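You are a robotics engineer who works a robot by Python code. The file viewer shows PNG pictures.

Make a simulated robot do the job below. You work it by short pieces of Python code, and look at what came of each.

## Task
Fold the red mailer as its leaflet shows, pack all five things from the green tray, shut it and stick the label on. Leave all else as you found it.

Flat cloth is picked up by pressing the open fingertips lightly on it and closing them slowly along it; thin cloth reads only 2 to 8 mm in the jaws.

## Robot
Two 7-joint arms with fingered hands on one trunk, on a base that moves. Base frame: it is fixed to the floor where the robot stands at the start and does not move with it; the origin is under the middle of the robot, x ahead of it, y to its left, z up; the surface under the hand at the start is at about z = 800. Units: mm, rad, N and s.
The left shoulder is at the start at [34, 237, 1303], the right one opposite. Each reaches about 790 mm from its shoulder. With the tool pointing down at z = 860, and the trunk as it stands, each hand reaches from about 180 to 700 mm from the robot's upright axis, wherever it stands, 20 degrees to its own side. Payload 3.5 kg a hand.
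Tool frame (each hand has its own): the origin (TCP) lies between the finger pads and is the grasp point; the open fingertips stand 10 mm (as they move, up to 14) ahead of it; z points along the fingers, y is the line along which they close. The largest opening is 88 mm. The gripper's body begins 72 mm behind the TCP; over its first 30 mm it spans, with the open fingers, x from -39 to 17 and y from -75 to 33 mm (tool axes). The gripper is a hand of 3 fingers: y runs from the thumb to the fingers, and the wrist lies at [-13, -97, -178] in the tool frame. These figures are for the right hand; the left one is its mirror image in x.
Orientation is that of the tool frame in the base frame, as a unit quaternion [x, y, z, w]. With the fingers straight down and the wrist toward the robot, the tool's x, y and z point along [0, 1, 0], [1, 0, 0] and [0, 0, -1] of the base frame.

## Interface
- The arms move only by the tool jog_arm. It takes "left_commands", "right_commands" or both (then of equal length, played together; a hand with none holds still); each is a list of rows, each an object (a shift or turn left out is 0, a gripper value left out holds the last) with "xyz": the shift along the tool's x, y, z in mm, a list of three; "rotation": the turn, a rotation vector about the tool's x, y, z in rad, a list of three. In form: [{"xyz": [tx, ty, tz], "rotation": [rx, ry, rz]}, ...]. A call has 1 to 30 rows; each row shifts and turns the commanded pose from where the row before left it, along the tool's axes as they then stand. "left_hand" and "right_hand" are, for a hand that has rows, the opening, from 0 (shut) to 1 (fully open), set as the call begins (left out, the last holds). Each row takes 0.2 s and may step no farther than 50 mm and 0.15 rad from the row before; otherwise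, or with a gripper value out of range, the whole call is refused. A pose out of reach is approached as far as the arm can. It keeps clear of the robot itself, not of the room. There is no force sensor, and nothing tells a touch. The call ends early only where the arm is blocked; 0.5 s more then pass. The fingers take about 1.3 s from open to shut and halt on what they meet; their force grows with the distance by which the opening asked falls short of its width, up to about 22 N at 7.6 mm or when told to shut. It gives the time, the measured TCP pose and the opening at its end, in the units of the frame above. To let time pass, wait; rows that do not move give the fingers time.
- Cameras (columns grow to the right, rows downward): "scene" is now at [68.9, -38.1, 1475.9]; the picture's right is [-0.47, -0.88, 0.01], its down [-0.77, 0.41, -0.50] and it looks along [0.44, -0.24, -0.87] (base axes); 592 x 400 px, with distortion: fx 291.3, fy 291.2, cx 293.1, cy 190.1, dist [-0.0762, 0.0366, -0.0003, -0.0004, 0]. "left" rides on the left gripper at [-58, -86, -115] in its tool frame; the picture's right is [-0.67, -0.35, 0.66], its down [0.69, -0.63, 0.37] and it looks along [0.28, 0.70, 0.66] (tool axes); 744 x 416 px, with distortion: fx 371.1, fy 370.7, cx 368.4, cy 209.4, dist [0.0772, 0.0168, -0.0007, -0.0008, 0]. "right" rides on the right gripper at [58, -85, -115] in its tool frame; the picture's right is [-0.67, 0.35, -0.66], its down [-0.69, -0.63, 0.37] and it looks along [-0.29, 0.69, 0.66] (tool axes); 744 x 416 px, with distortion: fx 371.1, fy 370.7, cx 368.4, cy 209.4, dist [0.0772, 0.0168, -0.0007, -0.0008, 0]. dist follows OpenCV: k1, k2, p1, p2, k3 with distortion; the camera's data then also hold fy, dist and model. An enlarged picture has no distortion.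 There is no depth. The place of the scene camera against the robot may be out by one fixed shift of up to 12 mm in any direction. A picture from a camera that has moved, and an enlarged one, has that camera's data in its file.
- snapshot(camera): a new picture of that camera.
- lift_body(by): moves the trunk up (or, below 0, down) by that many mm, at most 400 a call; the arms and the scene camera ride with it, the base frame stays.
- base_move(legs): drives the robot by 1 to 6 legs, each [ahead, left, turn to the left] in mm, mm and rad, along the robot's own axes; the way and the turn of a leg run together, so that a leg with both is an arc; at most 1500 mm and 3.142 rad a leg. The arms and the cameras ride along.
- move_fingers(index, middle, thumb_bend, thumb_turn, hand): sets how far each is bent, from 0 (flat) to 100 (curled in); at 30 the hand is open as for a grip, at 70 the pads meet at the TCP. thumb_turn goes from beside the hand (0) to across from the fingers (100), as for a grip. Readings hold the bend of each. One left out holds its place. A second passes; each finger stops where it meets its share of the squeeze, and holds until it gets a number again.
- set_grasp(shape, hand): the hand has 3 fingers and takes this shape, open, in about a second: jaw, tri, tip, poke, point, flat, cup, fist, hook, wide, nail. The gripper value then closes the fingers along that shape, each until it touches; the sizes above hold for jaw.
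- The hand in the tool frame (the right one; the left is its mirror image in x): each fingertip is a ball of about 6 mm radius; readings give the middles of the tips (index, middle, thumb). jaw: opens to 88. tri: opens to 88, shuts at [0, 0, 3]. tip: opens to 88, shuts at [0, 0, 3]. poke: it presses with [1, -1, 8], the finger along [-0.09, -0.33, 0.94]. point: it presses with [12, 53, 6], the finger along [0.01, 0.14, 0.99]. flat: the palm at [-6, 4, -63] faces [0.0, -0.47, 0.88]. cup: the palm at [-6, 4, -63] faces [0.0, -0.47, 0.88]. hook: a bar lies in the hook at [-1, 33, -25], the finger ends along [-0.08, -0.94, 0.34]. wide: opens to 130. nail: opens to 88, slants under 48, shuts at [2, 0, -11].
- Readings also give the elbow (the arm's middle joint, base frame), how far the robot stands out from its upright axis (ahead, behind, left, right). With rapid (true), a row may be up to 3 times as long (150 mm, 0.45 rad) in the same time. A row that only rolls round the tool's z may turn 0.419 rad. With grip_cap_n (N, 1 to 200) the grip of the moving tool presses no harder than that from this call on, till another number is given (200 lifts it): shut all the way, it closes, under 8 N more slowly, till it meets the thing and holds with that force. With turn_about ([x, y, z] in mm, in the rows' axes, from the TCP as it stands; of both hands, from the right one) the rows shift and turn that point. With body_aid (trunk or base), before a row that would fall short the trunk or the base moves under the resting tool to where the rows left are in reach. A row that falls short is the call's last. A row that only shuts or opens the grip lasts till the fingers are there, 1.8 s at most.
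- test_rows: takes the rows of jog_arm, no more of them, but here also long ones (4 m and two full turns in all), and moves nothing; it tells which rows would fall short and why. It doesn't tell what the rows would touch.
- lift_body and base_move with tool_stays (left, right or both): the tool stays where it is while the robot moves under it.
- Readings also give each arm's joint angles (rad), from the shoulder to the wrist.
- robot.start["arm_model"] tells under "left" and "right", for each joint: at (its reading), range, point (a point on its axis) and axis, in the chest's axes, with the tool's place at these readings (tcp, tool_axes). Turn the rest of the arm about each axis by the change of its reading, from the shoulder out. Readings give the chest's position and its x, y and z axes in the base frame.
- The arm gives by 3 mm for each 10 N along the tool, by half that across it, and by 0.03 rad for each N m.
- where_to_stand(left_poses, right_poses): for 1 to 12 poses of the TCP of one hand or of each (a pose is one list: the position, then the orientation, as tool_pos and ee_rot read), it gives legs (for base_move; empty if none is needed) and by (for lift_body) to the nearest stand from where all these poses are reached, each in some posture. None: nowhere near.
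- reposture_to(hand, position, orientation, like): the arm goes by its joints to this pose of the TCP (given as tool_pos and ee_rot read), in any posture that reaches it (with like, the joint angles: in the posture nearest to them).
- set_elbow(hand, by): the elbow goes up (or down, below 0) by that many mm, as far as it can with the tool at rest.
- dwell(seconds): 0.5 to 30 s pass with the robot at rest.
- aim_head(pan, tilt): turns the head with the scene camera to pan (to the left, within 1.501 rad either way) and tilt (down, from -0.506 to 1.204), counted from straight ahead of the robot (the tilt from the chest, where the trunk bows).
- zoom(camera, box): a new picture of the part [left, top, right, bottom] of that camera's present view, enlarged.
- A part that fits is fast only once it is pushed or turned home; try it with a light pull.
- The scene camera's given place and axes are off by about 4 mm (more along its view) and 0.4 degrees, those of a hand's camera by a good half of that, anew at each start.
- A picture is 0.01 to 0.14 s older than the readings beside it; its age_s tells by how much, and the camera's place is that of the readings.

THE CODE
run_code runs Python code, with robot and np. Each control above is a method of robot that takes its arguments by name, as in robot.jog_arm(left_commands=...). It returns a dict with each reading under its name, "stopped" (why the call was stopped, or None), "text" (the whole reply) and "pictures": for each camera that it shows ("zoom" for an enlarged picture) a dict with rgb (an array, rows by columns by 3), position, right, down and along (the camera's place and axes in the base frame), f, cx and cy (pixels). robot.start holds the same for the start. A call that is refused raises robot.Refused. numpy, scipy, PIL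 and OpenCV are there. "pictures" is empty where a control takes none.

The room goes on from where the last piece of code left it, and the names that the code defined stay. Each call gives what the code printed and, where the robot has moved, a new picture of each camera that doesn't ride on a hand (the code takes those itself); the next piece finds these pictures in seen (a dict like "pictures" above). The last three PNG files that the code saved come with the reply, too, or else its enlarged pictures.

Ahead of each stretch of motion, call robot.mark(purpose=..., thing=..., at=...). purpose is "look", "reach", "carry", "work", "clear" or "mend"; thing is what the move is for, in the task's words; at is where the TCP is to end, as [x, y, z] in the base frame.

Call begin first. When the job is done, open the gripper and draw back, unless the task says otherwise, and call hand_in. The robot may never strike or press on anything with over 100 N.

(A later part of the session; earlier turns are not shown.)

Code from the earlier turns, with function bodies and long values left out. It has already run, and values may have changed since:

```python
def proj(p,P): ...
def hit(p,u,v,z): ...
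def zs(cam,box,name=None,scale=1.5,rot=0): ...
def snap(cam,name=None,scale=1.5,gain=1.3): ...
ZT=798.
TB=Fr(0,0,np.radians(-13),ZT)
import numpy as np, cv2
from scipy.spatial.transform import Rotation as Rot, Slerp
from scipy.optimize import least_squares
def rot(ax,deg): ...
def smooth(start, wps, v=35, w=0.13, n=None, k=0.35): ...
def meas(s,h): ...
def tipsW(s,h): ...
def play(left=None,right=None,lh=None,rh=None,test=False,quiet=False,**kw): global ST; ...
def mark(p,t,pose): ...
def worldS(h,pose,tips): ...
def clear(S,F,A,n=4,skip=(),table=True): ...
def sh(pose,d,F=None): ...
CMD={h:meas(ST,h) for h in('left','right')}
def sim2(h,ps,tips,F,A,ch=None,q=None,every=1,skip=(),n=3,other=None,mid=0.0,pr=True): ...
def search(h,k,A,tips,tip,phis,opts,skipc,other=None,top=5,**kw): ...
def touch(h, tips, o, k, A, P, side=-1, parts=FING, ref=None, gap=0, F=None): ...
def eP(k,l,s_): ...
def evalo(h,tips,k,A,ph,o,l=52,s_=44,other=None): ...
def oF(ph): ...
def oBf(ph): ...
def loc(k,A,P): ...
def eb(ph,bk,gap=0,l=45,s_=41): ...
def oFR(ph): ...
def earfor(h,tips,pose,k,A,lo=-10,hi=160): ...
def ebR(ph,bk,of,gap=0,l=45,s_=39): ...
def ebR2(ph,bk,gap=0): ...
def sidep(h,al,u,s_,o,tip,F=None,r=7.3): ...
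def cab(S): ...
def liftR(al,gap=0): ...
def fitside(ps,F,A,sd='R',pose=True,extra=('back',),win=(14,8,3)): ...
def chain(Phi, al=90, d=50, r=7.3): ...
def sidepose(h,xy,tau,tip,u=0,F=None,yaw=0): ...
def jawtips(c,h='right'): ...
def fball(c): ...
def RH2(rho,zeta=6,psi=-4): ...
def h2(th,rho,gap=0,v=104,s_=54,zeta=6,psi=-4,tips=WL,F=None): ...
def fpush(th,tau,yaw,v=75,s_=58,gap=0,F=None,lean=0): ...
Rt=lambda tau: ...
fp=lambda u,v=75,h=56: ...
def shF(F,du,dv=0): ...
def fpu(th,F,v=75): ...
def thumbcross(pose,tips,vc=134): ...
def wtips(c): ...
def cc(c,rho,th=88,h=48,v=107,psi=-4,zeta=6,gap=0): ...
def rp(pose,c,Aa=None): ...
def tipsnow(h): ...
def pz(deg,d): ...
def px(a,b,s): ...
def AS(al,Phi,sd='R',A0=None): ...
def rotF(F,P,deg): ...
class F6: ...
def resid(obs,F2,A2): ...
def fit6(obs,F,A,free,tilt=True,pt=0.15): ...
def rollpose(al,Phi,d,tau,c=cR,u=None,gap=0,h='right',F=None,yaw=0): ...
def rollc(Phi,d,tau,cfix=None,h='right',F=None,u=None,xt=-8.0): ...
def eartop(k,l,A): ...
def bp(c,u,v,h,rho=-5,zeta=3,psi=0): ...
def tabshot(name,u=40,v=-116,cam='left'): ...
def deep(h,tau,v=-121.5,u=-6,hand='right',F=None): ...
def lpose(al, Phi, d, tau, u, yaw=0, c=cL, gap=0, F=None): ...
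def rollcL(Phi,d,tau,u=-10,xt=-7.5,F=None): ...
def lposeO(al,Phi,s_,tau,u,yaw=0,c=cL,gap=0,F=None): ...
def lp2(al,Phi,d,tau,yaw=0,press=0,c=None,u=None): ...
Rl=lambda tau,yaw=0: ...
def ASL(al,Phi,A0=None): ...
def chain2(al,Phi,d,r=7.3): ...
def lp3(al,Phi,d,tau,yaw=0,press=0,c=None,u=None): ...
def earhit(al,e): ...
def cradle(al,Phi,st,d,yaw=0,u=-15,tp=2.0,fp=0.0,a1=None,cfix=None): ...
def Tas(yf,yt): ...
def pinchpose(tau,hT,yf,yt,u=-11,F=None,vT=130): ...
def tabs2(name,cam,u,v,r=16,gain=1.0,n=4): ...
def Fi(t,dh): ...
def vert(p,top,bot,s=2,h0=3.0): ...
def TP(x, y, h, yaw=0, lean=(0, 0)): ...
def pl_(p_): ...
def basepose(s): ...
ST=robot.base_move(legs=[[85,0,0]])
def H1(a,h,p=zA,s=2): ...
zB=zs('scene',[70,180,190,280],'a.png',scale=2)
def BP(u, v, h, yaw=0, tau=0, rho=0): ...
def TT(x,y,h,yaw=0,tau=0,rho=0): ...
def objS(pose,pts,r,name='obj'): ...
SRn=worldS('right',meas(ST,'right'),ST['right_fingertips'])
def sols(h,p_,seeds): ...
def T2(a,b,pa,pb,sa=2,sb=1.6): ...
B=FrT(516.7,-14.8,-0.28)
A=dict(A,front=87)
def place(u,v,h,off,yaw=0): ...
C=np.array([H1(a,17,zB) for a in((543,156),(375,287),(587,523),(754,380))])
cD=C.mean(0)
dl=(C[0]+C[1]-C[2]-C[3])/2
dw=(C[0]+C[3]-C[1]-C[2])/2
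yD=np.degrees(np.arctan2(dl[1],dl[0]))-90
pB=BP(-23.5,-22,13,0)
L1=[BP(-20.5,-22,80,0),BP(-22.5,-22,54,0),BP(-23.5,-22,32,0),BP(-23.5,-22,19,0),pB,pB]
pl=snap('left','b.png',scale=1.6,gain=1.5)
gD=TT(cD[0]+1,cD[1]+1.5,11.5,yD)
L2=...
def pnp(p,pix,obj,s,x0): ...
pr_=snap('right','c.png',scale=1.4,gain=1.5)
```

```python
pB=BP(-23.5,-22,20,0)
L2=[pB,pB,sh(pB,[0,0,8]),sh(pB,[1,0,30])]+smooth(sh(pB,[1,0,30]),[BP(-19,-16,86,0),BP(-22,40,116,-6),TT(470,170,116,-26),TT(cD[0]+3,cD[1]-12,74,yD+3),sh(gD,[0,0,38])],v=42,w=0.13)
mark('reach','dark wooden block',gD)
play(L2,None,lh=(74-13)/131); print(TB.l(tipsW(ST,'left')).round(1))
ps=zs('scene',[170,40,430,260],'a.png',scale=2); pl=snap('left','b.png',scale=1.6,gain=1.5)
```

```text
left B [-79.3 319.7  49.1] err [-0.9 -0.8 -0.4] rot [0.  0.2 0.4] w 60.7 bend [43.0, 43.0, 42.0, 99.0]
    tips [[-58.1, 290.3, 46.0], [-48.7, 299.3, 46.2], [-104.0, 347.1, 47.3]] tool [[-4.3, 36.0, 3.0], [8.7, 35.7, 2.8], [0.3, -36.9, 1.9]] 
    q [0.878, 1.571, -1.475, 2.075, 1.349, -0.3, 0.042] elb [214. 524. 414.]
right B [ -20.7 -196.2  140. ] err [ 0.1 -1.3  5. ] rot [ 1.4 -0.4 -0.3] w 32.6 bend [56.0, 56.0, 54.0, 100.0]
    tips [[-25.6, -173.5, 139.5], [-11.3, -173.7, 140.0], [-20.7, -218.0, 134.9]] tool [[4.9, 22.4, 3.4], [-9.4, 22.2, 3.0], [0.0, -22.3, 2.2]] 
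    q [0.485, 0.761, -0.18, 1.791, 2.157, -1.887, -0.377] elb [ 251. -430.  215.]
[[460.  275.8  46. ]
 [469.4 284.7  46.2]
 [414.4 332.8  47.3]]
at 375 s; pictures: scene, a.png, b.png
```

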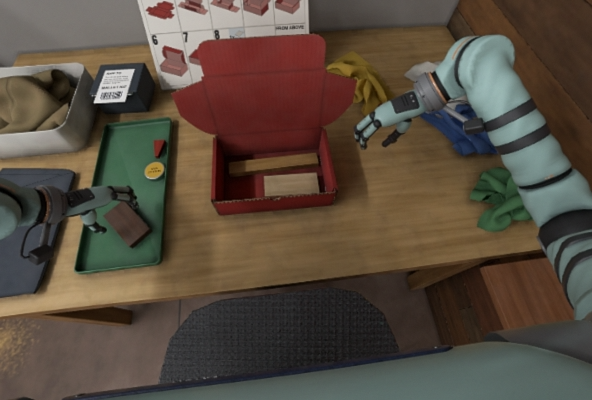

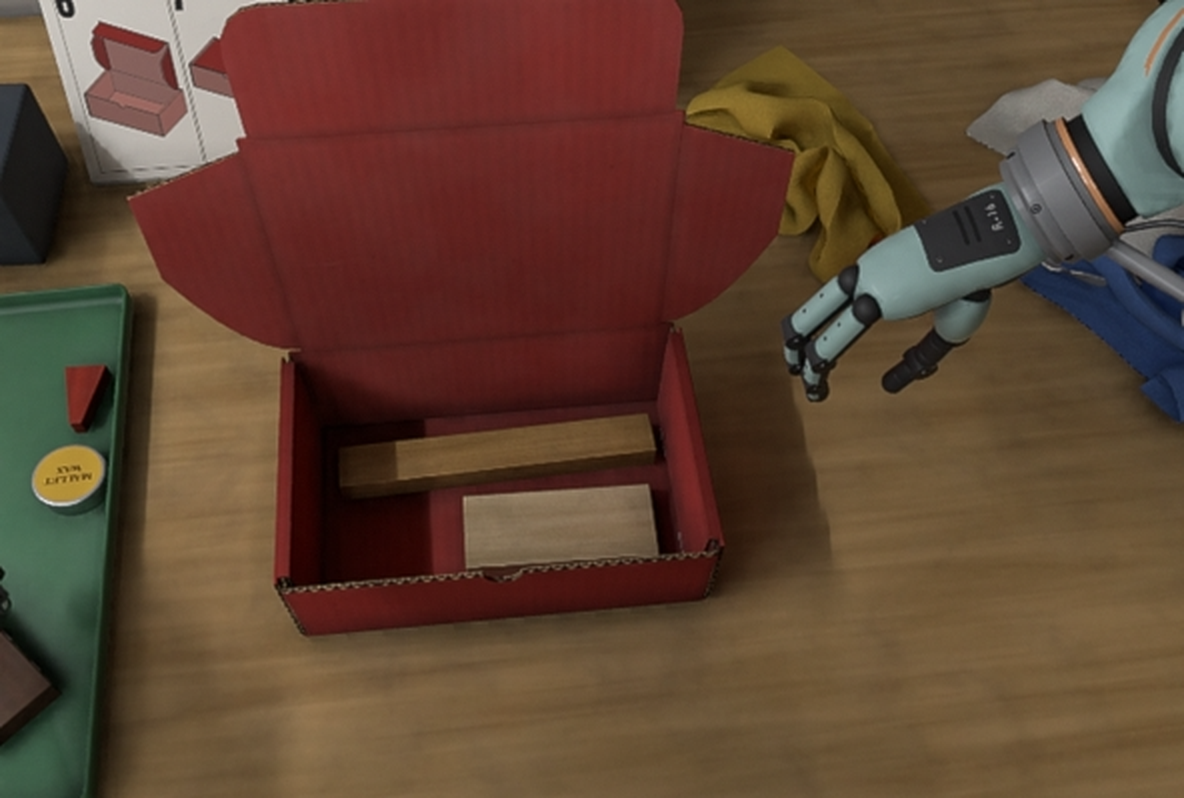

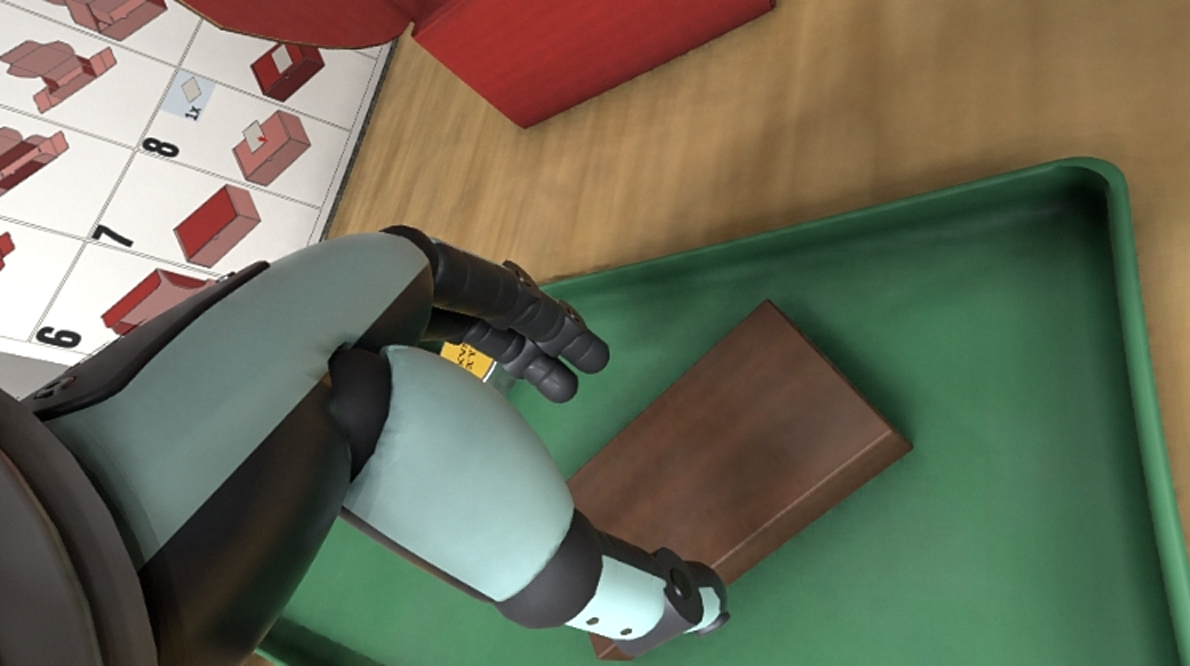

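```python
c1,c2=np.array(H1((768,298),17,pl,1.6)),np.array(H1((893,428),17,pl,1.6)); print(c1,c2, 'vs',C[3],C[2])
dd=((c1+c2)-(C[3]+C[2]))/2; print(dd)
print('pale',[B.l(hit(ps,*px(*a,2),ZT+14.7)).round(1)[:2].tolist() for a in((463,496),(649,484))],'bar',[B.l(hit(ps,*px(*a,2),ZT+20)).round(1)[:2].tolist() for a in((339,447),(340,487),(648,414),(654,451))])
if np.abs(dd).max()<4:
    gD=TT(cD[0]+dd[0]*0.7+1,cD[1]+dd[1]*0.7+1,11.5,yD)
    play([sh(gD,[0,0,20]),sh(gD,[0,0,6]),gD],None,quiet=True); print(TB.l(tipsW(ST,'left')).round(1))
    play([gD],None,lh=0.0); print(TB.l(tipsW(ST,'left')).round(1))
    pl=snap('left','b.png',scale=1.6,gain=1.5)
```

```text
[417.3 251.3] [383.2 289.4] vs [419.7 252.8] [384.9 290.7]
[-2.05 -1.4 ]
pale [[4.4, 21.8], [0.9, -98.5]] bar [[46.5, 99.5], [15.9, 99.2], [51.8, -105.0], [22.4, -104.6]]
[[459.1 271.7  13.1]
 [468.5 280.6  13.3]
 [412.6 329.8  14. ]]
left B [-80.  316.6  15.2] err [-0.2 -2.3  3.7] rot [-0.1 -0.2  0.3] w 51.0 bend [48.0, 47.0, 46.0, 100.0]
    tips [[-63.7, 291.0, 12.2], [-52.2, 300.0, 12.2], [-102.7, 341.1, 13.7]] tool [[-5.3, 29.9, 3.1], [9.3, 31.0, 3.1], [-0.2, -33.4, 1.4]] 
    q [0.787, 1.485, -1.445, 1.998, 1.206, -0.258, 0.106] elb [219. 522. 384.]
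right B [ -20.9 -198.   139.8] err [-0.  -3.1  4.8] rot [ 1.6 -0.4 -0.3] w 32.6 bend [56.0, 56.0, 54.0, 100.0]
    tips [[-25.8, -175.4, 139.3], [-11.5, -175.6, 139.8], [-20.9, -219.9, 134.7]] tool [[4.9, 22.4, 3.4], [-9.4, 22.2, 3.0], [0.0, -22.3, 2.2]] 
    q [0.487, 0.759, -0.18, 1.789, 2.157, -1.887, -0.379] elb [ 250. -429.  213.]
[[454.4 276.5  12.2]
 [466.  285.5  12.2]
 [415.7 326.8  13.7]]
at 376 s; pictures: scene, b.png
```

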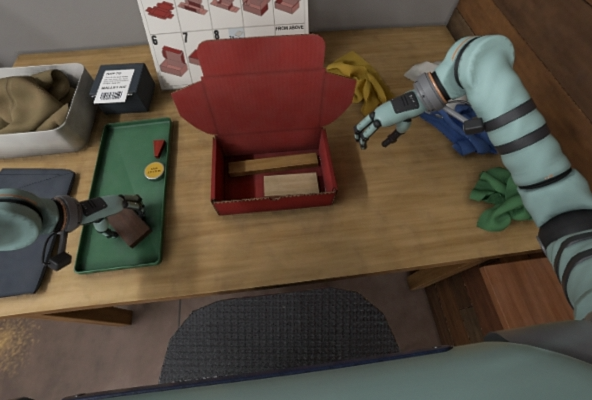

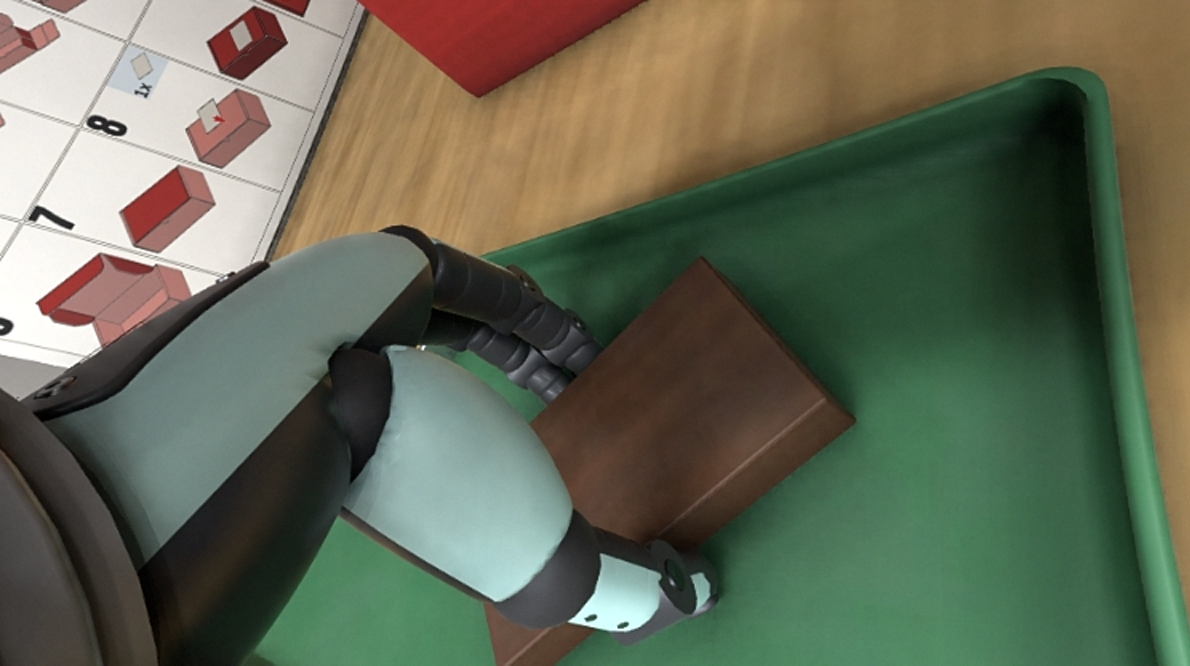

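```python
g=sh(CMD['left'],[0,0,4]); pB=BP(-21.5,-38,30,-1.7)
Lb=[sh(g,[0,0,3]),sh(g,[0,0,14])]+smooth(sh(g,[0,0,14]),[TT(441,296,62,yD*0.95),TT(455,235,112,yD*0.72),TT(480,120,128,yD*0.3),BP(-23,0,112,-4),sh(pB,[1,0,48]),sh(pB,[0,0,14])],v=42,w=0.14)+[sh(pB,[0,0,5]),pB]
q,_=sim2('left',Lb,jawtips(62,'left'),B,A,every=2,n=1,other=SRn)
blk=[[x,y,8] for x in(-45,0,45) for y in(-22,22)]
cl=[clear(objS(p_,blk,8),B,A,1,table=False)[0] for p_ in Lb]; print(cl)
if min(c[1] for c in cl[:-3])>8:
    mark('carry','dark wooden block',pB); play(Lb,None)
    pl=snap('left','b.png',scale=1.6,gain=1.5)
```

```text
0 [ 0.82  1.49 -1.48  1.99  1.26 -0.25  0.05] e0/0 elb [222. 524. 390.] wr [383. 385. 196.] [('table:middleT', 4)] ('index1', 'index2', 452)
2 [ 0.85  1.55 -1.42  2.09  1.24 -0.34  0.19] e0/0 elb [214. 527. 408.] wr [383. 377. 231.] [('table:middleT', 38)] ('index1', 'index2', 439)
4 [ 0.83  1.48 -1.2   2.28  1.   -0.75  0.91] e0/0 elb [229. 521. 395.] wr [382. 306. 283.] [('table:middleT', 91)] ('index1', 'index2', 377)
6 [ 0.93  1.17 -1.15  2.32  0.99 -1.32  1.49] e0/0 elb [294. 479. 344.] wr [386. 210. 300.] [('topL:indexT', 48)] ('index1', 'middle2', 305)
8 [ 1.04  0.83 -1.2   2.21  1.07 -1.74  1.9 ] e0/0 elb [356. 400. 306.] wr [391. 115. 301.] [('inL:middleT', 36)] ('cam', 'index1', 227)
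10 [ 1.12  0.52 -1.25  1.99  1.12 -1.95  2.13] e0/0 elb [387. 312. 284.] wr [397.  25. 290.] [('front:thumbT', 33)] ('cam', 'index1', 142)
12 [ 1.1   0.3  -1.33  1.72  1.   -1.89  2.18] e0/0 elb [383. 250. 258.] wr [399. -37. 240.] [('front:thumb2', 18)] ('cam', 'index2', 82)
14 [ 1.08  0.28 -1.37  1.67  0.92 -1.81  2.16] e0/0 elb [377. 248. 248.] wr [399. -37. 213.] [('front:thumb2', 14)] ('cam', 'index2', 82)
15 [ 1.07  0.28 -1.38  1.66  0.91 -1.8   2.16] e0/0 elb [376. 247. 247.] wr [399. -37. 208.] [('front:thumb1', 13)] ('cam', 'index2', 83)
[('outL:obj', 142), ('outL:obj', 142), ('outL:obj', 134), ('outL:obj', 106), ('topL:obj', 75), ('outL:obj', 45), ('outL:obj', 30), ('topL:obj', 34), ('topL:obj', 33), ('inL:obj', 29), ('front:obj', 33), ('front:obj', 28), ('inR:obj', 24), ('inR:obj', 24), ('base:obj', 17), ('base:obj', 12)]
left B [-21.7 -40.8  30.7] err [-0.2 -2.8  0.7] rot [-0.1  0.1  0. ] w 42.3 bend [50.0, 50.0, 52.0, 100.0]
    tips [[5.5, -46.9, 28.0], [6.5, -31.3, 27.6], [-52.3, -38.5, 26.9]] tool [[-5.3, 27.4, 2.7], [10.4, 27.9, 3.0], [1.4, -30.6, 3.8]] 
    q [1.087, 0.29, -1.389, 1.679, 0.929, -1.813, 2.187] elb [378. 247. 251.]
right B [ -21.8 -198.5  139.2] err [-1.  -3.6  4.2] rot [ 1.6 -0.4 -0.3] w 32.6 bend [56.0, 56.0, 54.0, 100.0]
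    tips [[-26.7, -175.8, 138.7], [-12.4, -176.1, 139.2], [-21.8, -220.3, 134.1]] tool [[4.9, 22.4, 3.4], [-9.4, 22.2, 3.0], [0.0, -22.3, 2.2]] 
    q [0.485, 0.763, -0.18, 1.796, 2.159, -1.887, -0.375] elb [ 250. -431.  212.]
at 381 s; pictures: scene, b.png
```

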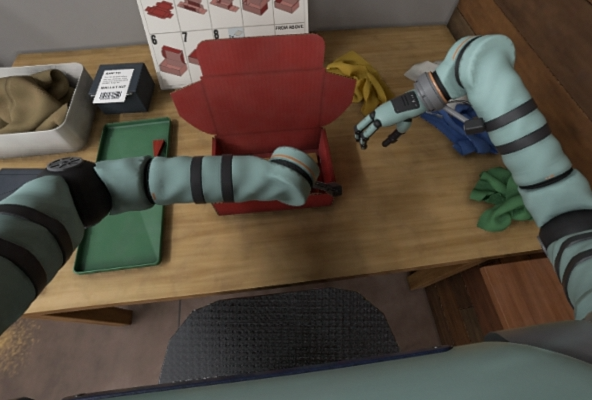

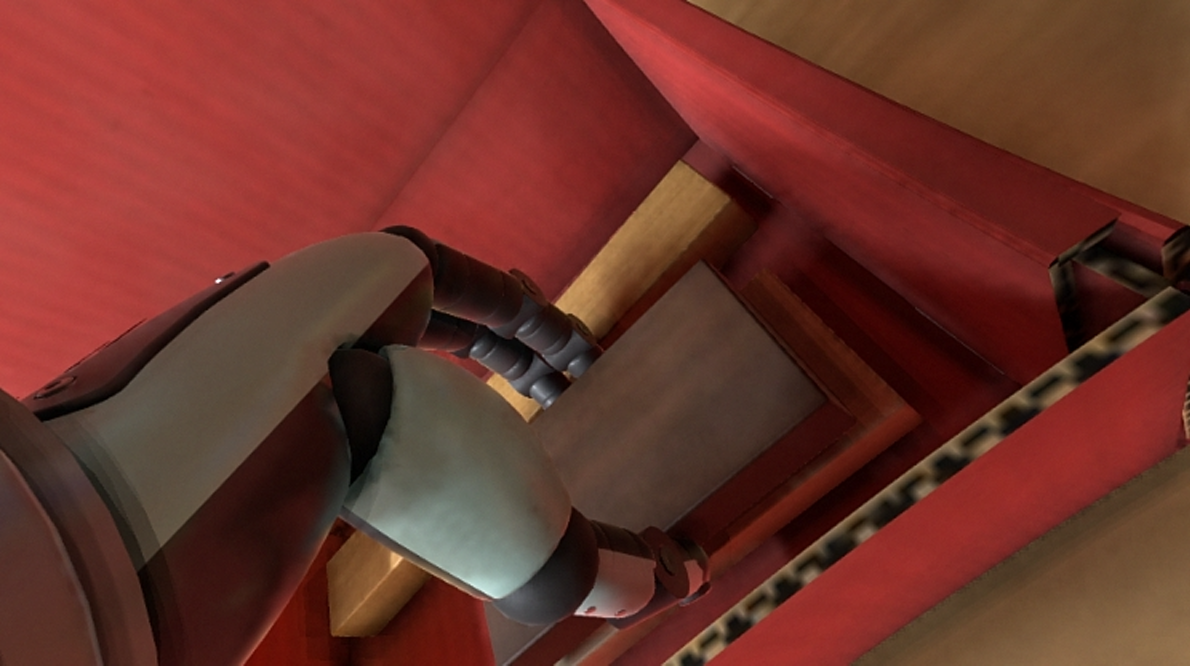

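```python
pB=sh(pB,[0,0,-1.5]); gT=TT(562.3,258.6,15.8,20)
L2=[pB,pB,sh(pB,[0,0,8]),sh(pB,[1,1,30])]+smooth(sh(pB,[1,1,30]),[BP(-19,-24,92,0),BP(-18,40,118,3),TT(520,165,116,11),TT(556,250,76,19),sh(gT,[0,0,34])],v=42,w=0.13)
q,_=sim2('left',L2+[gT],jawtips(72,'left'),B,A,every=2,n=1,other=SRn)
mark('reach','tin of mallet wax',gT)
play(L2,None,lh=(72-13)/131); print(TB.l(tipsW(ST,'left')).round(1))
ps=zs('scene',[170,40,430,260],'a.png',scale=2); pl=snap('left','b.png',scale=1.6,gain=1.5)
```

```text
0 [ 1.09  0.29 -1.4   1.66  0.92 -1.79  2.18] e0/0 elb [380. 247. 249.] wr [399. -37. 206.] [('front:thumb2', 11)] ('cam', 'index2', 83)
2 [ 1.09  0.29 -1.38  1.68  0.94 -1.82  2.18] e0/0 elb [381. 248. 252.] wr [399. -37. 214.] [('front:thumb2', 11)] ('cam', 'index2', 82)
4 [ 1.13  0.34 -1.31  1.79  1.07 -1.96  2.23] e0/0 elb [390. 258. 268.] wr [400. -29. 259.] [('front:thumbT', 18)] ('cam', 'index1', 88)
6 [ 1.11  0.56 -1.23  2.01  1.19 -2.07  2.29] e0/0 elb [386. 323. 285.] wr [403.  37. 293.] [('front:thumbT', 38)] ('cam', 'index1', 144)
8 [ 1.04  0.8  -1.18  2.12  1.17 -1.97  2.23] e0/0 elb [360. 391. 299.] wr [414. 109. 295.] [('topL:indexT', 27)] ('cam', 'index1', 204)
10 [ 0.95  0.99 -1.13  2.11  1.09 -1.78  2.11] e0/0 elb [324. 443. 313.] wr [433. 178. 283.] [('wingL:index2', 36)] ('cam', 'index2', 264)
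12 [ 0.87  1.06 -1.12  1.95  0.96 -1.56  2.  ] e0/0 elb [302. 462. 311.] wr [463. 233. 245.] [('table:middleT', 53)] ('cam', 'index2', 314)
14 [ 0.81  0.99 -1.16  1.82  0.82 -1.44  1.98] e0/0 elb [299. 451. 285.] wr [467. 237. 194.] [('table:middleT', 2)] ('cam', 'index2', 319)
left B [ 43.3 274.   52.2] err [-1.   0.4  2.4] rot [0.2 0.1 0.3] w 59.9 bend [44.0, 43.0, 43.0, 99.0]
    tips [[77.5, 281.8, 48.2], [71.6, 295.3, 49.1], [9.2, 261.3, 49.5]] tool [[-4.8, 34.8, 3.9], [10.0, 34.0, 3.1], [0.1, -36.4, 2.7]] 
    q [0.85, 1.051, -1.133, 1.913, 0.93, -1.531, 2.007] elb [299. 460. 305.]
right B [ -20.  -197.8  139.8] err [ 0.8 -2.9  4.8] rot [ 1.6 -0.4 -0.3] w 32.6 bend [56.0, 56.0, 54.0, 100.0]
    tips [[-24.9, -175.2, 139.3], [-10.6, -175.4, 139.8], [-20.0, -219.7, 134.7]] tool [[4.9, 22.4, 3.4], [-9.4, 22.2, 3.0], [0.0, -22.3, 2.2]] 
    q [0.485, 0.761, -0.18, 1.792, 2.159, -1.887, -0.377] elb [ 251. -433.  212.]
[[595.6 266.6  48.2]
 [589.7 280.2  49.1]
 [527.1 246.5  49.5]]
at 385 s; pictures: scene, a.png, b.png
```

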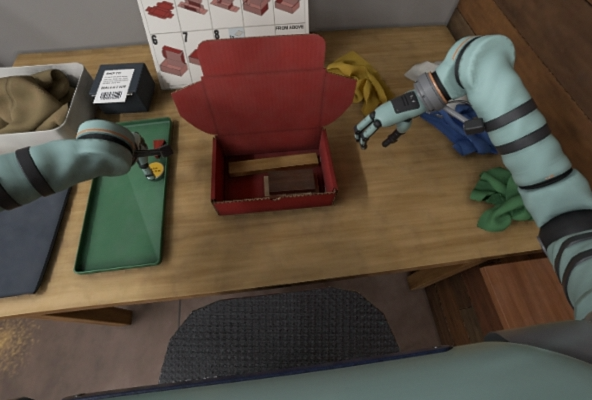

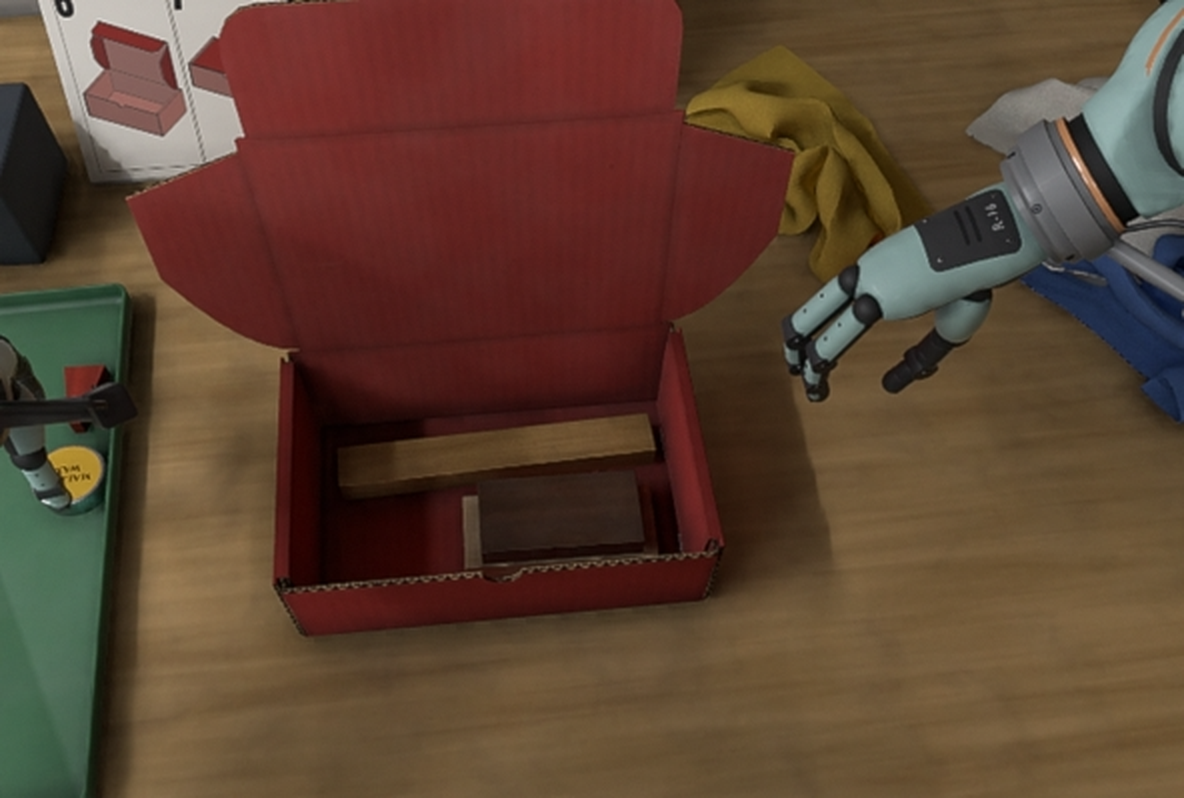

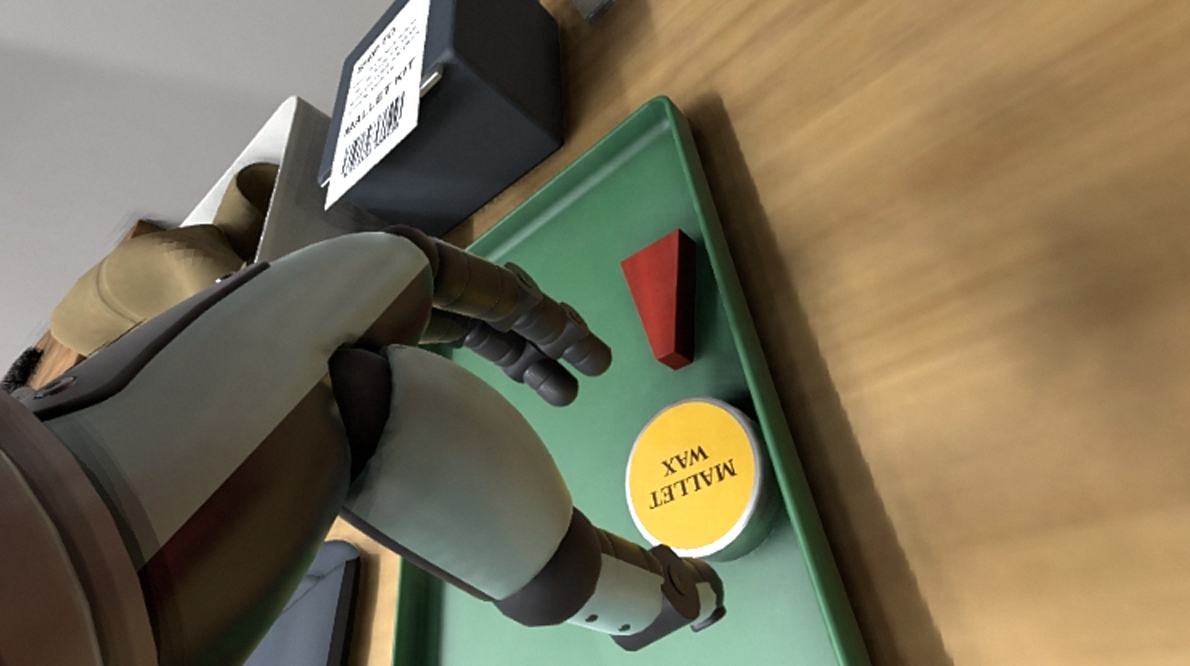

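```python
Q=np.array([H1(a,17,pl,1.6) for a in((626,487),(700,398),(762,470),(692,557),(645,428),(745,418),(742,528))])
r=least_squares(lambda x:np.linalg.norm(Q-x[:2],axis=1)-x[2],[562,258,23]); print(r.x.round(1),r.fun.round(1))
WQ=np.array([H1(a,13.5,pl,1.6) for a in((622,264),(679,229),(657,359),(676,350))]); print(WQ)
cT=r.x[:2]; R20=rot([0,0,1],20)
gT=TT(cT[0]+0.7+0.7,cT[1]-1.4,15,20)
if np.abs(cT-[562.5,258.7]).max()<4:
    play([sh(gT,[0,0,20]),sh(gT,[0,0,6]),gT],None,lh=(67-13)/131,quiet=True); print(TB.l(tipsW(ST,'left')).round(1))
    play([gT],None,lh=0.0); print(TB.l(tipsW(ST,'left')).round(1))
    pl=snap('left','b.png',scale=1.6,gain=1.5)
```

```text
[560.8 255.5  22.6] [ 0.2 -0.2 -0.   0.1 -0.2  0.4 -0.3]
[[650.5 268.3]
 [650.2 241.6]
 [603.5 260.8]
 [603.3 253. ]]
[[593.  260.9  12.4]
 [588.5 274.3  14.3]
 [529.1 243.5  14. ]]
left B [ 42.4 269.1  17. ] err [-1.8 -0.   2. ] rot [0.2 0.1 0.3] w 40.1 bend [53.0, 53.0, 51.0, 100.0]
    tips [[67.5, 273.3, 14.2], [62.6, 286.6, 14.1], [16.9, 259.1, 15.4]] tool [[-4.9, 25.0, 2.8], [9.3, 25.1, 2.9], [-0.4, -27.4, 1.6]] 
    q [0.808, 0.984, -1.157, 1.831, 0.834, -1.471, 2.0] elb [300. 446. 286.]
right B [ -20.  -197.8  139.8] err [ 0.8 -2.9  4.8] rot [ 1.6 -0.4 -0.3] w 32.6 bend [56.0, 56.0, 54.0, 100.0]
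    tips [[-24.9, -175.2, 139.3], [-10.6, -175.4, 139.8], [-20.0, -219.7, 134.7]] tool [[4.9, 22.4, 3.4], [-9.4, 22.2, 3.0], [0.0, -22.3, 2.2]] 
    q [0.485, 0.761, -0.18, 1.794, 2.159, -1.887, -0.377] elb [ 251. -433.  212.]
[[585.5 258.2  14.2]
 [580.7 271.5  14.1]
 [534.8 244.2  15.4]]
at 387 s; pictures: scene, b.png
```

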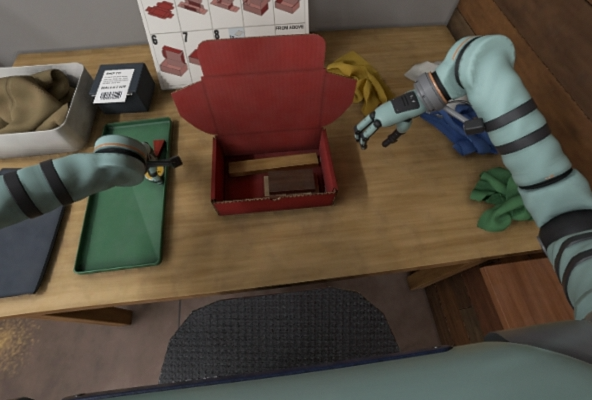

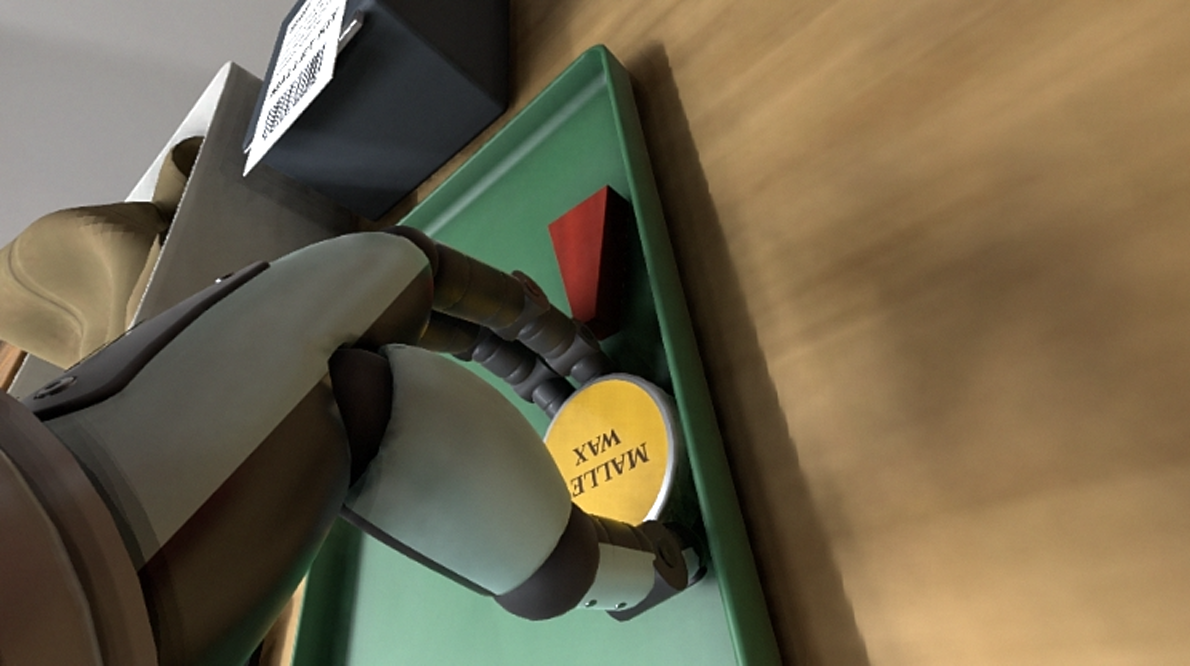

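```python
g=sh(CMD['left'],[0,0,1.5]); pB=BP(-20,50,18,6)
Lb=[sh(g,[0,0,5]),sh(g,[0,1,18])]+smooth(sh(g,[0,1,18]),[TT(552,250,62,19),TT(528,190,112,16),TT(505,100,122,11),BP(-20,55,92,7),sh(pB,[0,0,40]),sh(pB,[0,0,12])],v=40,w=0.14)+[sh(pB,[0,0,4]),pB]
q,_=sim2('left',Lb,jawtips(54,'left'),B,A,every=2,n=1)
cl=[clear(objS(p_,[[x,y,8] for x,y in((15,0),(-15,0),(0,15),(0,-15))],9),B,A,1,table=False)[0] for p_ in Lb]; print(cl)
if min(c[1] for c in cl[:-3])>8:
    mark('carry','tin of mallet wax',pB); play(Lb,None)
    pl=snap('left','b.png',scale=1.6,gain=1.7)
```

```text
0 [ 0.82  0.98 -1.16  1.83  0.84 -1.47  1.99] e0/0 elb [301. 451. 286.] wr [467. 233. 199.] [('table:middleT', 7)] 
2 [ 0.84  1.04 -1.13  1.93  0.92 -1.55  2.01] e0/0 elb [300. 460. 303.] wr [459. 231. 232.] [('table:middleT', 40)] 
4 [ 0.93  1.   -1.11  2.09  1.09 -1.8   2.14] e0/0 elb [319. 447. 310.] wr [436. 186. 279.] [('wingL:index1', 47)] 
6 [ 1.01  0.84 -1.15  2.13  1.19 -2.02  2.29] e0/0 elb [351. 405. 300.] wr [416. 125. 296.] [('outL:thumbT', 34)] 
8 [ 1.05  0.63 -1.21  2.05  1.18 -2.1   2.36] e0/0 elb [372. 350. 279.] wr [403.  64. 283.] [('inL:middleT', 25)] 
10 [ 1.    0.52 -1.31  1.89  0.97 -1.93  2.27] e0/0 elb [365. 322. 250.] wr [399.  38. 224.] [('front:thumb2', 19)] 
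12 [ 0.97  0.5  -1.35  1.84  0.89 -1.85  2.25] e0/0 elb [361. 320. 242.] wr [399.  38. 200.] [('base:middleT', 5)] 
13 [ 0.97  0.5  -1.36  1.83  0.88 -1.84  2.24] e0/0 elb [360. 319. 241.] wr [399.  38. 196.] [('base:middleT', 1)] 
[('outL:obj', 122), ('wingL:obj', 122), ('wingL:obj', 110), ('wingL:obj', 86), ('wingL:obj', 69), ('topL:obj', 45), ('outL:obj', 27), ('topL:obj', 25), ('inL:obj', 21), ('front:obj', 36), ('base:obj', 27), ('base:obj', 11), ('base:obj', 3), ('base:obj', -1)]
left B [-21.2  47.4  22. ] err [-1.2 -2.6  4. ] rot [ 0.2 -0.5  0.2] w 35.9 bend [54.0, 53.0, 55.0, 100.0]
    tips [[2.1, 43.1, 19.0], [2.8, 59.3, 19.4], [-48.3, 43.6, 18.5]] tool [[-6.8, 22.6, 3.2], [9.3, 25.1, 2.9], [-0.8, -27.4, 3.2]] 
    q [0.981, 0.506, -1.361, 1.854, 0.895, -1.868, 2.272] elb [363. 317. 243.]
right B [ -21.9 -198.2  141.6] err [-1.  -3.3  6.6] rot [ 1.6 -0.5 -0.3] w 32.6 bend [56.0, 56.0, 54.0, 100.0]
    tips [[-26.8, -175.5, 141.1], [-12.5, -175.8, 141.6], [-21.8, -220.0, 136.5]] tool [[4.9, 22.4, 3.4], [-9.4, 22.2, 3.0], [0.0, -22.3, 2.2]] 
    q [0.485, 0.761, -0.18, 1.792, 2.159, -1.887, -0.377] elb [ 251. -432.  212.]
at 390 s; pictures: scene, b.png
```

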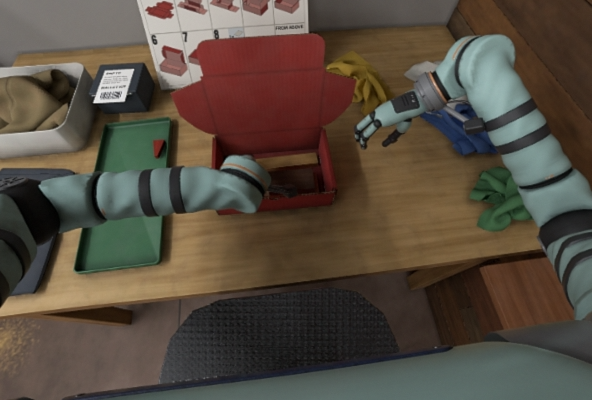

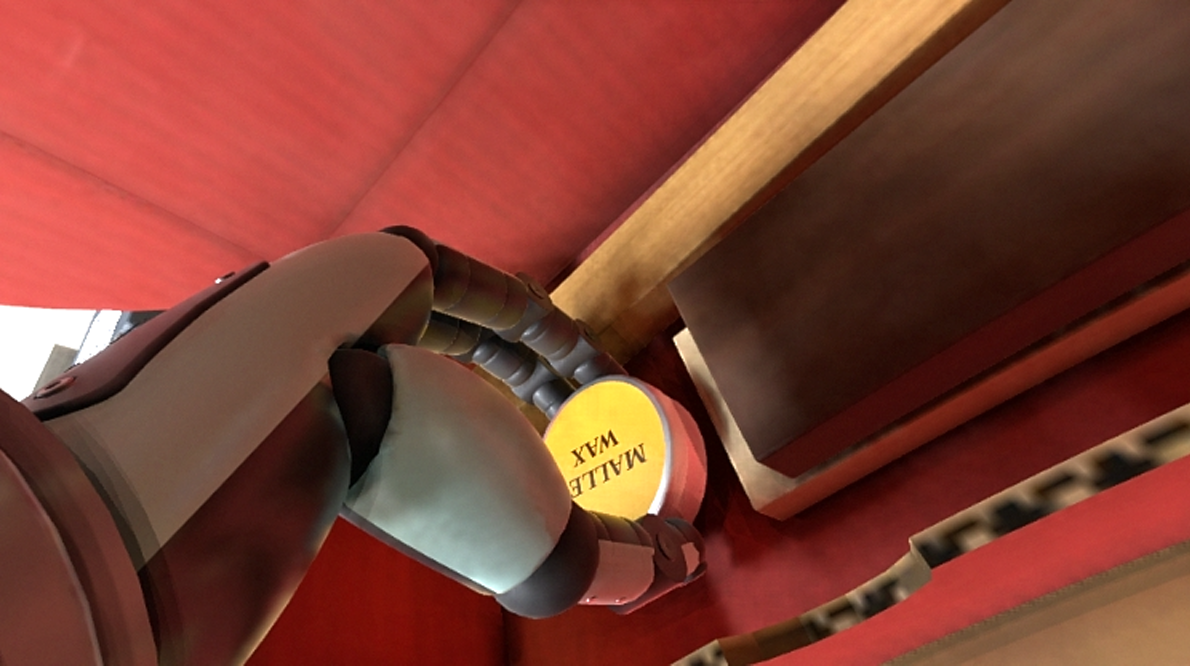

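```python
pB=BP(-20.5,50,21,6); gW=TT(628,255.6,14.5,-2.3)
L2=[pB,pB,sh(pB,[0,0,8]),sh(pB,[1,1,30])]+smooth(sh(pB,[1,1,30]),[BP(-19,58,92,5),TT(512,130,118,3),TT(552,215,112,1),TT(612,252,74,-2),sh(gW,[0,0,32])],v=40,w=0.13)
q,SL=sim2('left',L2+[gW],jawtips(66,'left'),B,A,every=1,n=1)
mark('reach','red wedge',gW)
cl=[clear(S,B,A,1,table=False)[0] for S in SL[4:]]
if min(c[1] for c in cl)>10:
    play(L2,None,lh=(66-13)/131); print(TB.l(tipsW(ST,'left')).round(1))
    ps=zs('scene',[170,40,430,260],'a.png',scale=2); pl=snap('left','b.png',scale=1.6,gain=1.5)
```

```text
0 [ 0.98  0.51 -1.36  1.84  0.9  -1.85  2.26] e0/0 elb [362. 320. 243.] wr [399.  38. 199.] [('base:middleT', 5)] 
1 [ 0.98  0.51 -1.36  1.84  0.9  -1.85  2.26] e0/0 elb [362. 320. 243.] wr [399.  38. 199.] [('base:middleT', 5)] 
2 [ 0.99  0.51 -1.35  1.86  0.92 -1.87  2.26] e0/0 elb [363. 321. 246.] wr [399.  38. 207.] [('base:middleT', 13)] 
3 [ 1.01  0.53 -1.31  1.91  0.99 -1.93  2.28] e0/0 elb [368. 324. 254.] wr [400.  39. 229.] [('front:thumb2', 17)] 
4 [ 1.03  0.56 -1.28  1.96  1.05 -1.98  2.28] e0/0 elb [371. 329. 264.] wr [400.  44. 250.] [('front:thumb2', 20)] 
5 [ 1.05  0.65 -1.24  2.05  1.11 -1.98  2.25] e0/0 elb [371. 354. 281.] wr [404.  69. 275.] [('inL:middleT', 24)] 
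6 [ 1.04  0.78 -1.2   2.11  1.11 -1.91  2.17] e0/0 elb [360. 387. 295.] wr [409. 104. 286.] [('outL:middleT', 18)] 
7 [ 1.02  0.9  -1.17  2.14  1.1  -1.8   2.05] e0/0 elb [345. 418. 310.] wr [418. 140. 293.] [('topL:indexT', 32)] 
8 [ 0.99  1.   -1.14  2.12  1.07 -1.65  1.91] e0/0 elb [329. 442. 322.] wr [432. 175. 293.] [('wingL:index2', 27)] 
9 [ 0.96  1.08 -1.12  2.07  1.04 -1.49  1.77] e0/0 elb [314. 460. 332.] wr [448. 209. 290.] [('wingL:index2', 28)] 
10 [ 0.94  1.11 -1.11  1.97  1.02 -1.34  1.61] e0/0 elb [307. 466. 334.] wr [471. 237. 279.] [('wingL:index1', 46)] 
11 [ 0.94  1.08 -1.12  1.82  1.   -1.2   1.46] e0/0 elb [310. 462. 328.] wr [499. 256. 262.] [('wingL:palm', 63)] 
12 [ 0.94  1.03 -1.13  1.67  0.98 -1.07  1.33] e0/0 elb [316. 452. 318.] wr [523. 270. 238.] [('table:middleT', 46)] 
13 [ 0.93  1.   -1.14  1.6   0.96 -1.02  1.29] e0/0 elb [319. 446. 310.] wr [532. 272. 224.] [('table:middleT', 32)] 
14 [ 0.89  0.94 -1.15  1.52  0.89 -0.96  1.28] e0/0 elb [319. 437. 292.] wr [532. 272. 192.] [('table:middleT', 0)] 
left B [108.7 269.7  47.1] err [-1.3 -1.2  0.6] rot [-0.2  0.1  0.2] w 53.1 bend [46.0, 47.0, 46.0, 100.0]
    tips [[140.3, 263.3, 44.0], [141.5, 278.9, 44.1], [76.0, 271.4, 44.3]] tool [[-5.4, 31.8, 3.0], [10.2, 32.5, 2.9], [0.6, -32.7, 2.9]] 
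    q [0.932, 1.014, -1.141, 1.621, 0.962, -1.031, 1.311] elb [314. 449. 314.]
right B [ -21.  -197.9  139.3] err [-0.2 -3.   4.3] rot [ 1.4 -0.4 -0.3] w 32.6 bend [56.0, 56.0, 54.0, 100.0]
    tips [[-25.9, -175.2, 138.8], [-11.6, -175.5, 139.3], [-21.0, -219.7, 134.2]] tool [[4.9, 22.4, 3.4], [-9.4, 22.2, 3.0], [0.0, -22.3, 2.2]] 
    q [0.485, 0.763, -0.178, 1.796, 2.159, -1.887, -0.375] elb [ 246. -432.  214.]
[[658.3 247.8  44. ]
 [659.6 263.4  44.1]
 [594.1 256.2  44.3]]
at 393 s; pictures: scene, a.png, b.png
```

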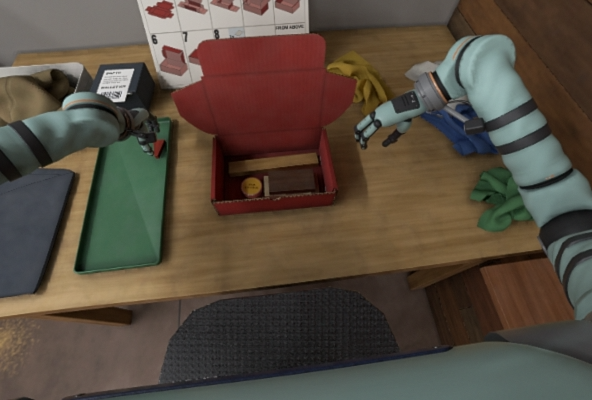

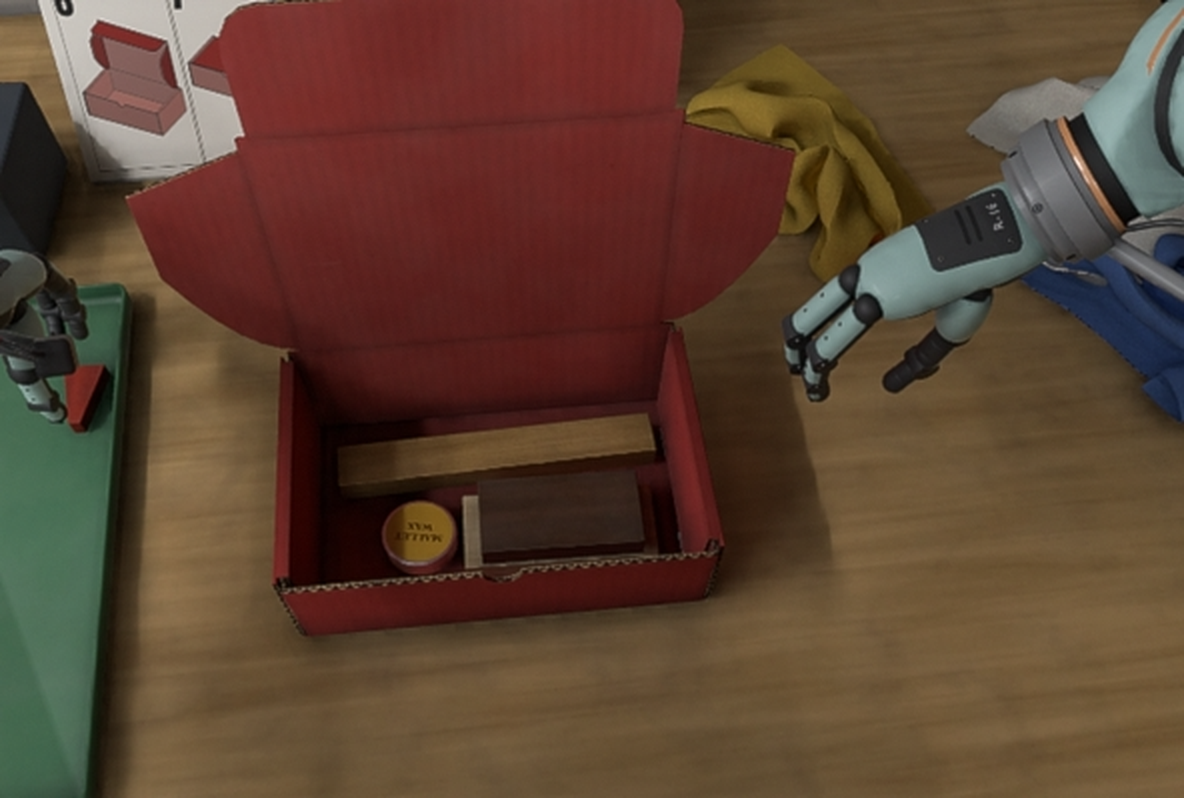

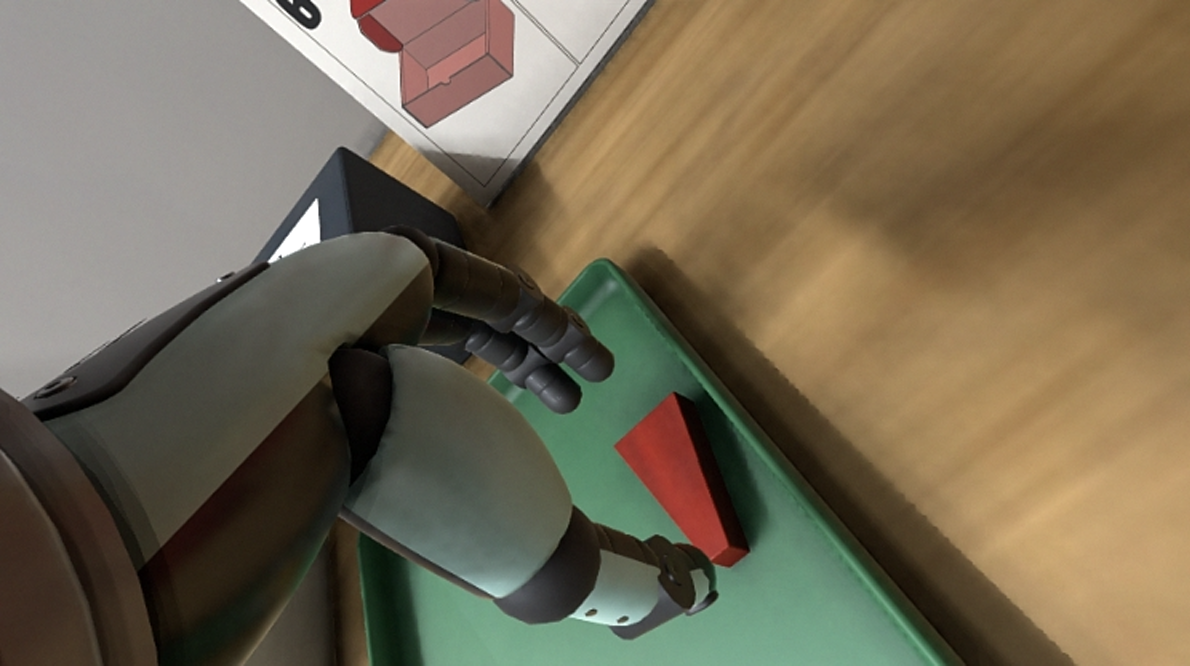

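```python
WQ2=np.array([H1(a,13.5,pl,1.6) for a in((614,445),(673,392),(711,558),(730,545))]); print(WQ2,WQ)
print('tin',B.l(hit(ps,*px(419,533,2),ZT+18)).round(1))
cW=WQ2.mean(0); gW=TT(cW[0]+1.3,cW[1]+0.2,13.5,-2.3)
if np.abs(cW-[627,256]).max()<4:
    play([sh(gW,[0,0,19]),sh(gW,[0,0,6]),gW],None,quiet=True); print(TB.l(tipsW(ST,'left')).round(1))
    play([gW,gW],None,lh=0.0,grip_cap_n=9); print(TB.l(tipsW(ST,'left')).round(1))
    pl=snap('left','b.png',scale=1.6,gain=1.5)
```

```text
[[651.2 270.4]
 [649.8 243.6]
 [602.9 261.4]
 [602.2 255. ]] [[650.5 268.3]
 [650.2 241.6]
 [603.5 260.8]
 [603.3 253. ]]
tin [-21.6  50.5  18. ]
[[658.4 249.5  13.2]
 [659.7 265.1  13.2]
 [594.2 257.9  13.3]]
left B [109.2 271.6  14.5] err [-0.6 -1.5  1. ] rot [ 0.  -0.3  0.2] w 46.5 bend [50.0, 50.0, 48.0, 100.0]
    tips [[137.3, 265.9, 11.7], [137.2, 280.9, 11.4], [78.0, 272.9, 11.4]] tool [[-4.8, 28.2, 3.0], [10.2, 27.7, 3.3], [0.3, -31.2, 2.9]] 
    q [0.887, 0.96, -1.148, 1.545, 0.878, -0.963, 1.297] elb [316. 440. 293.]
right B [ -21.2 -198.2  139.1] err [-0.3 -3.3  4.1] rot [ 1.6 -0.4 -0.3] w 32.6 bend [56.0, 56.0, 54.0, 100.0]
    tips [[-26.1, -175.6, 138.6], [-11.8, -175.8, 139.1], [-21.1, -220.0, 134.0]] tool [[4.9, 22.4, 3.4], [-9.4, 22.2, 3.0], [0.0, -22.3, 2.2]] 
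    q [0.485, 0.763, -0.18, 1.794, 2.159, -1.887, -0.375] elb [ 247. -431.  213.]
[[655.2 250.4  11.7]
 [655.3 265.4  11.4]
 [596.1 257.7  11.4]]
at 395 s; pictures: scene, b.png
```

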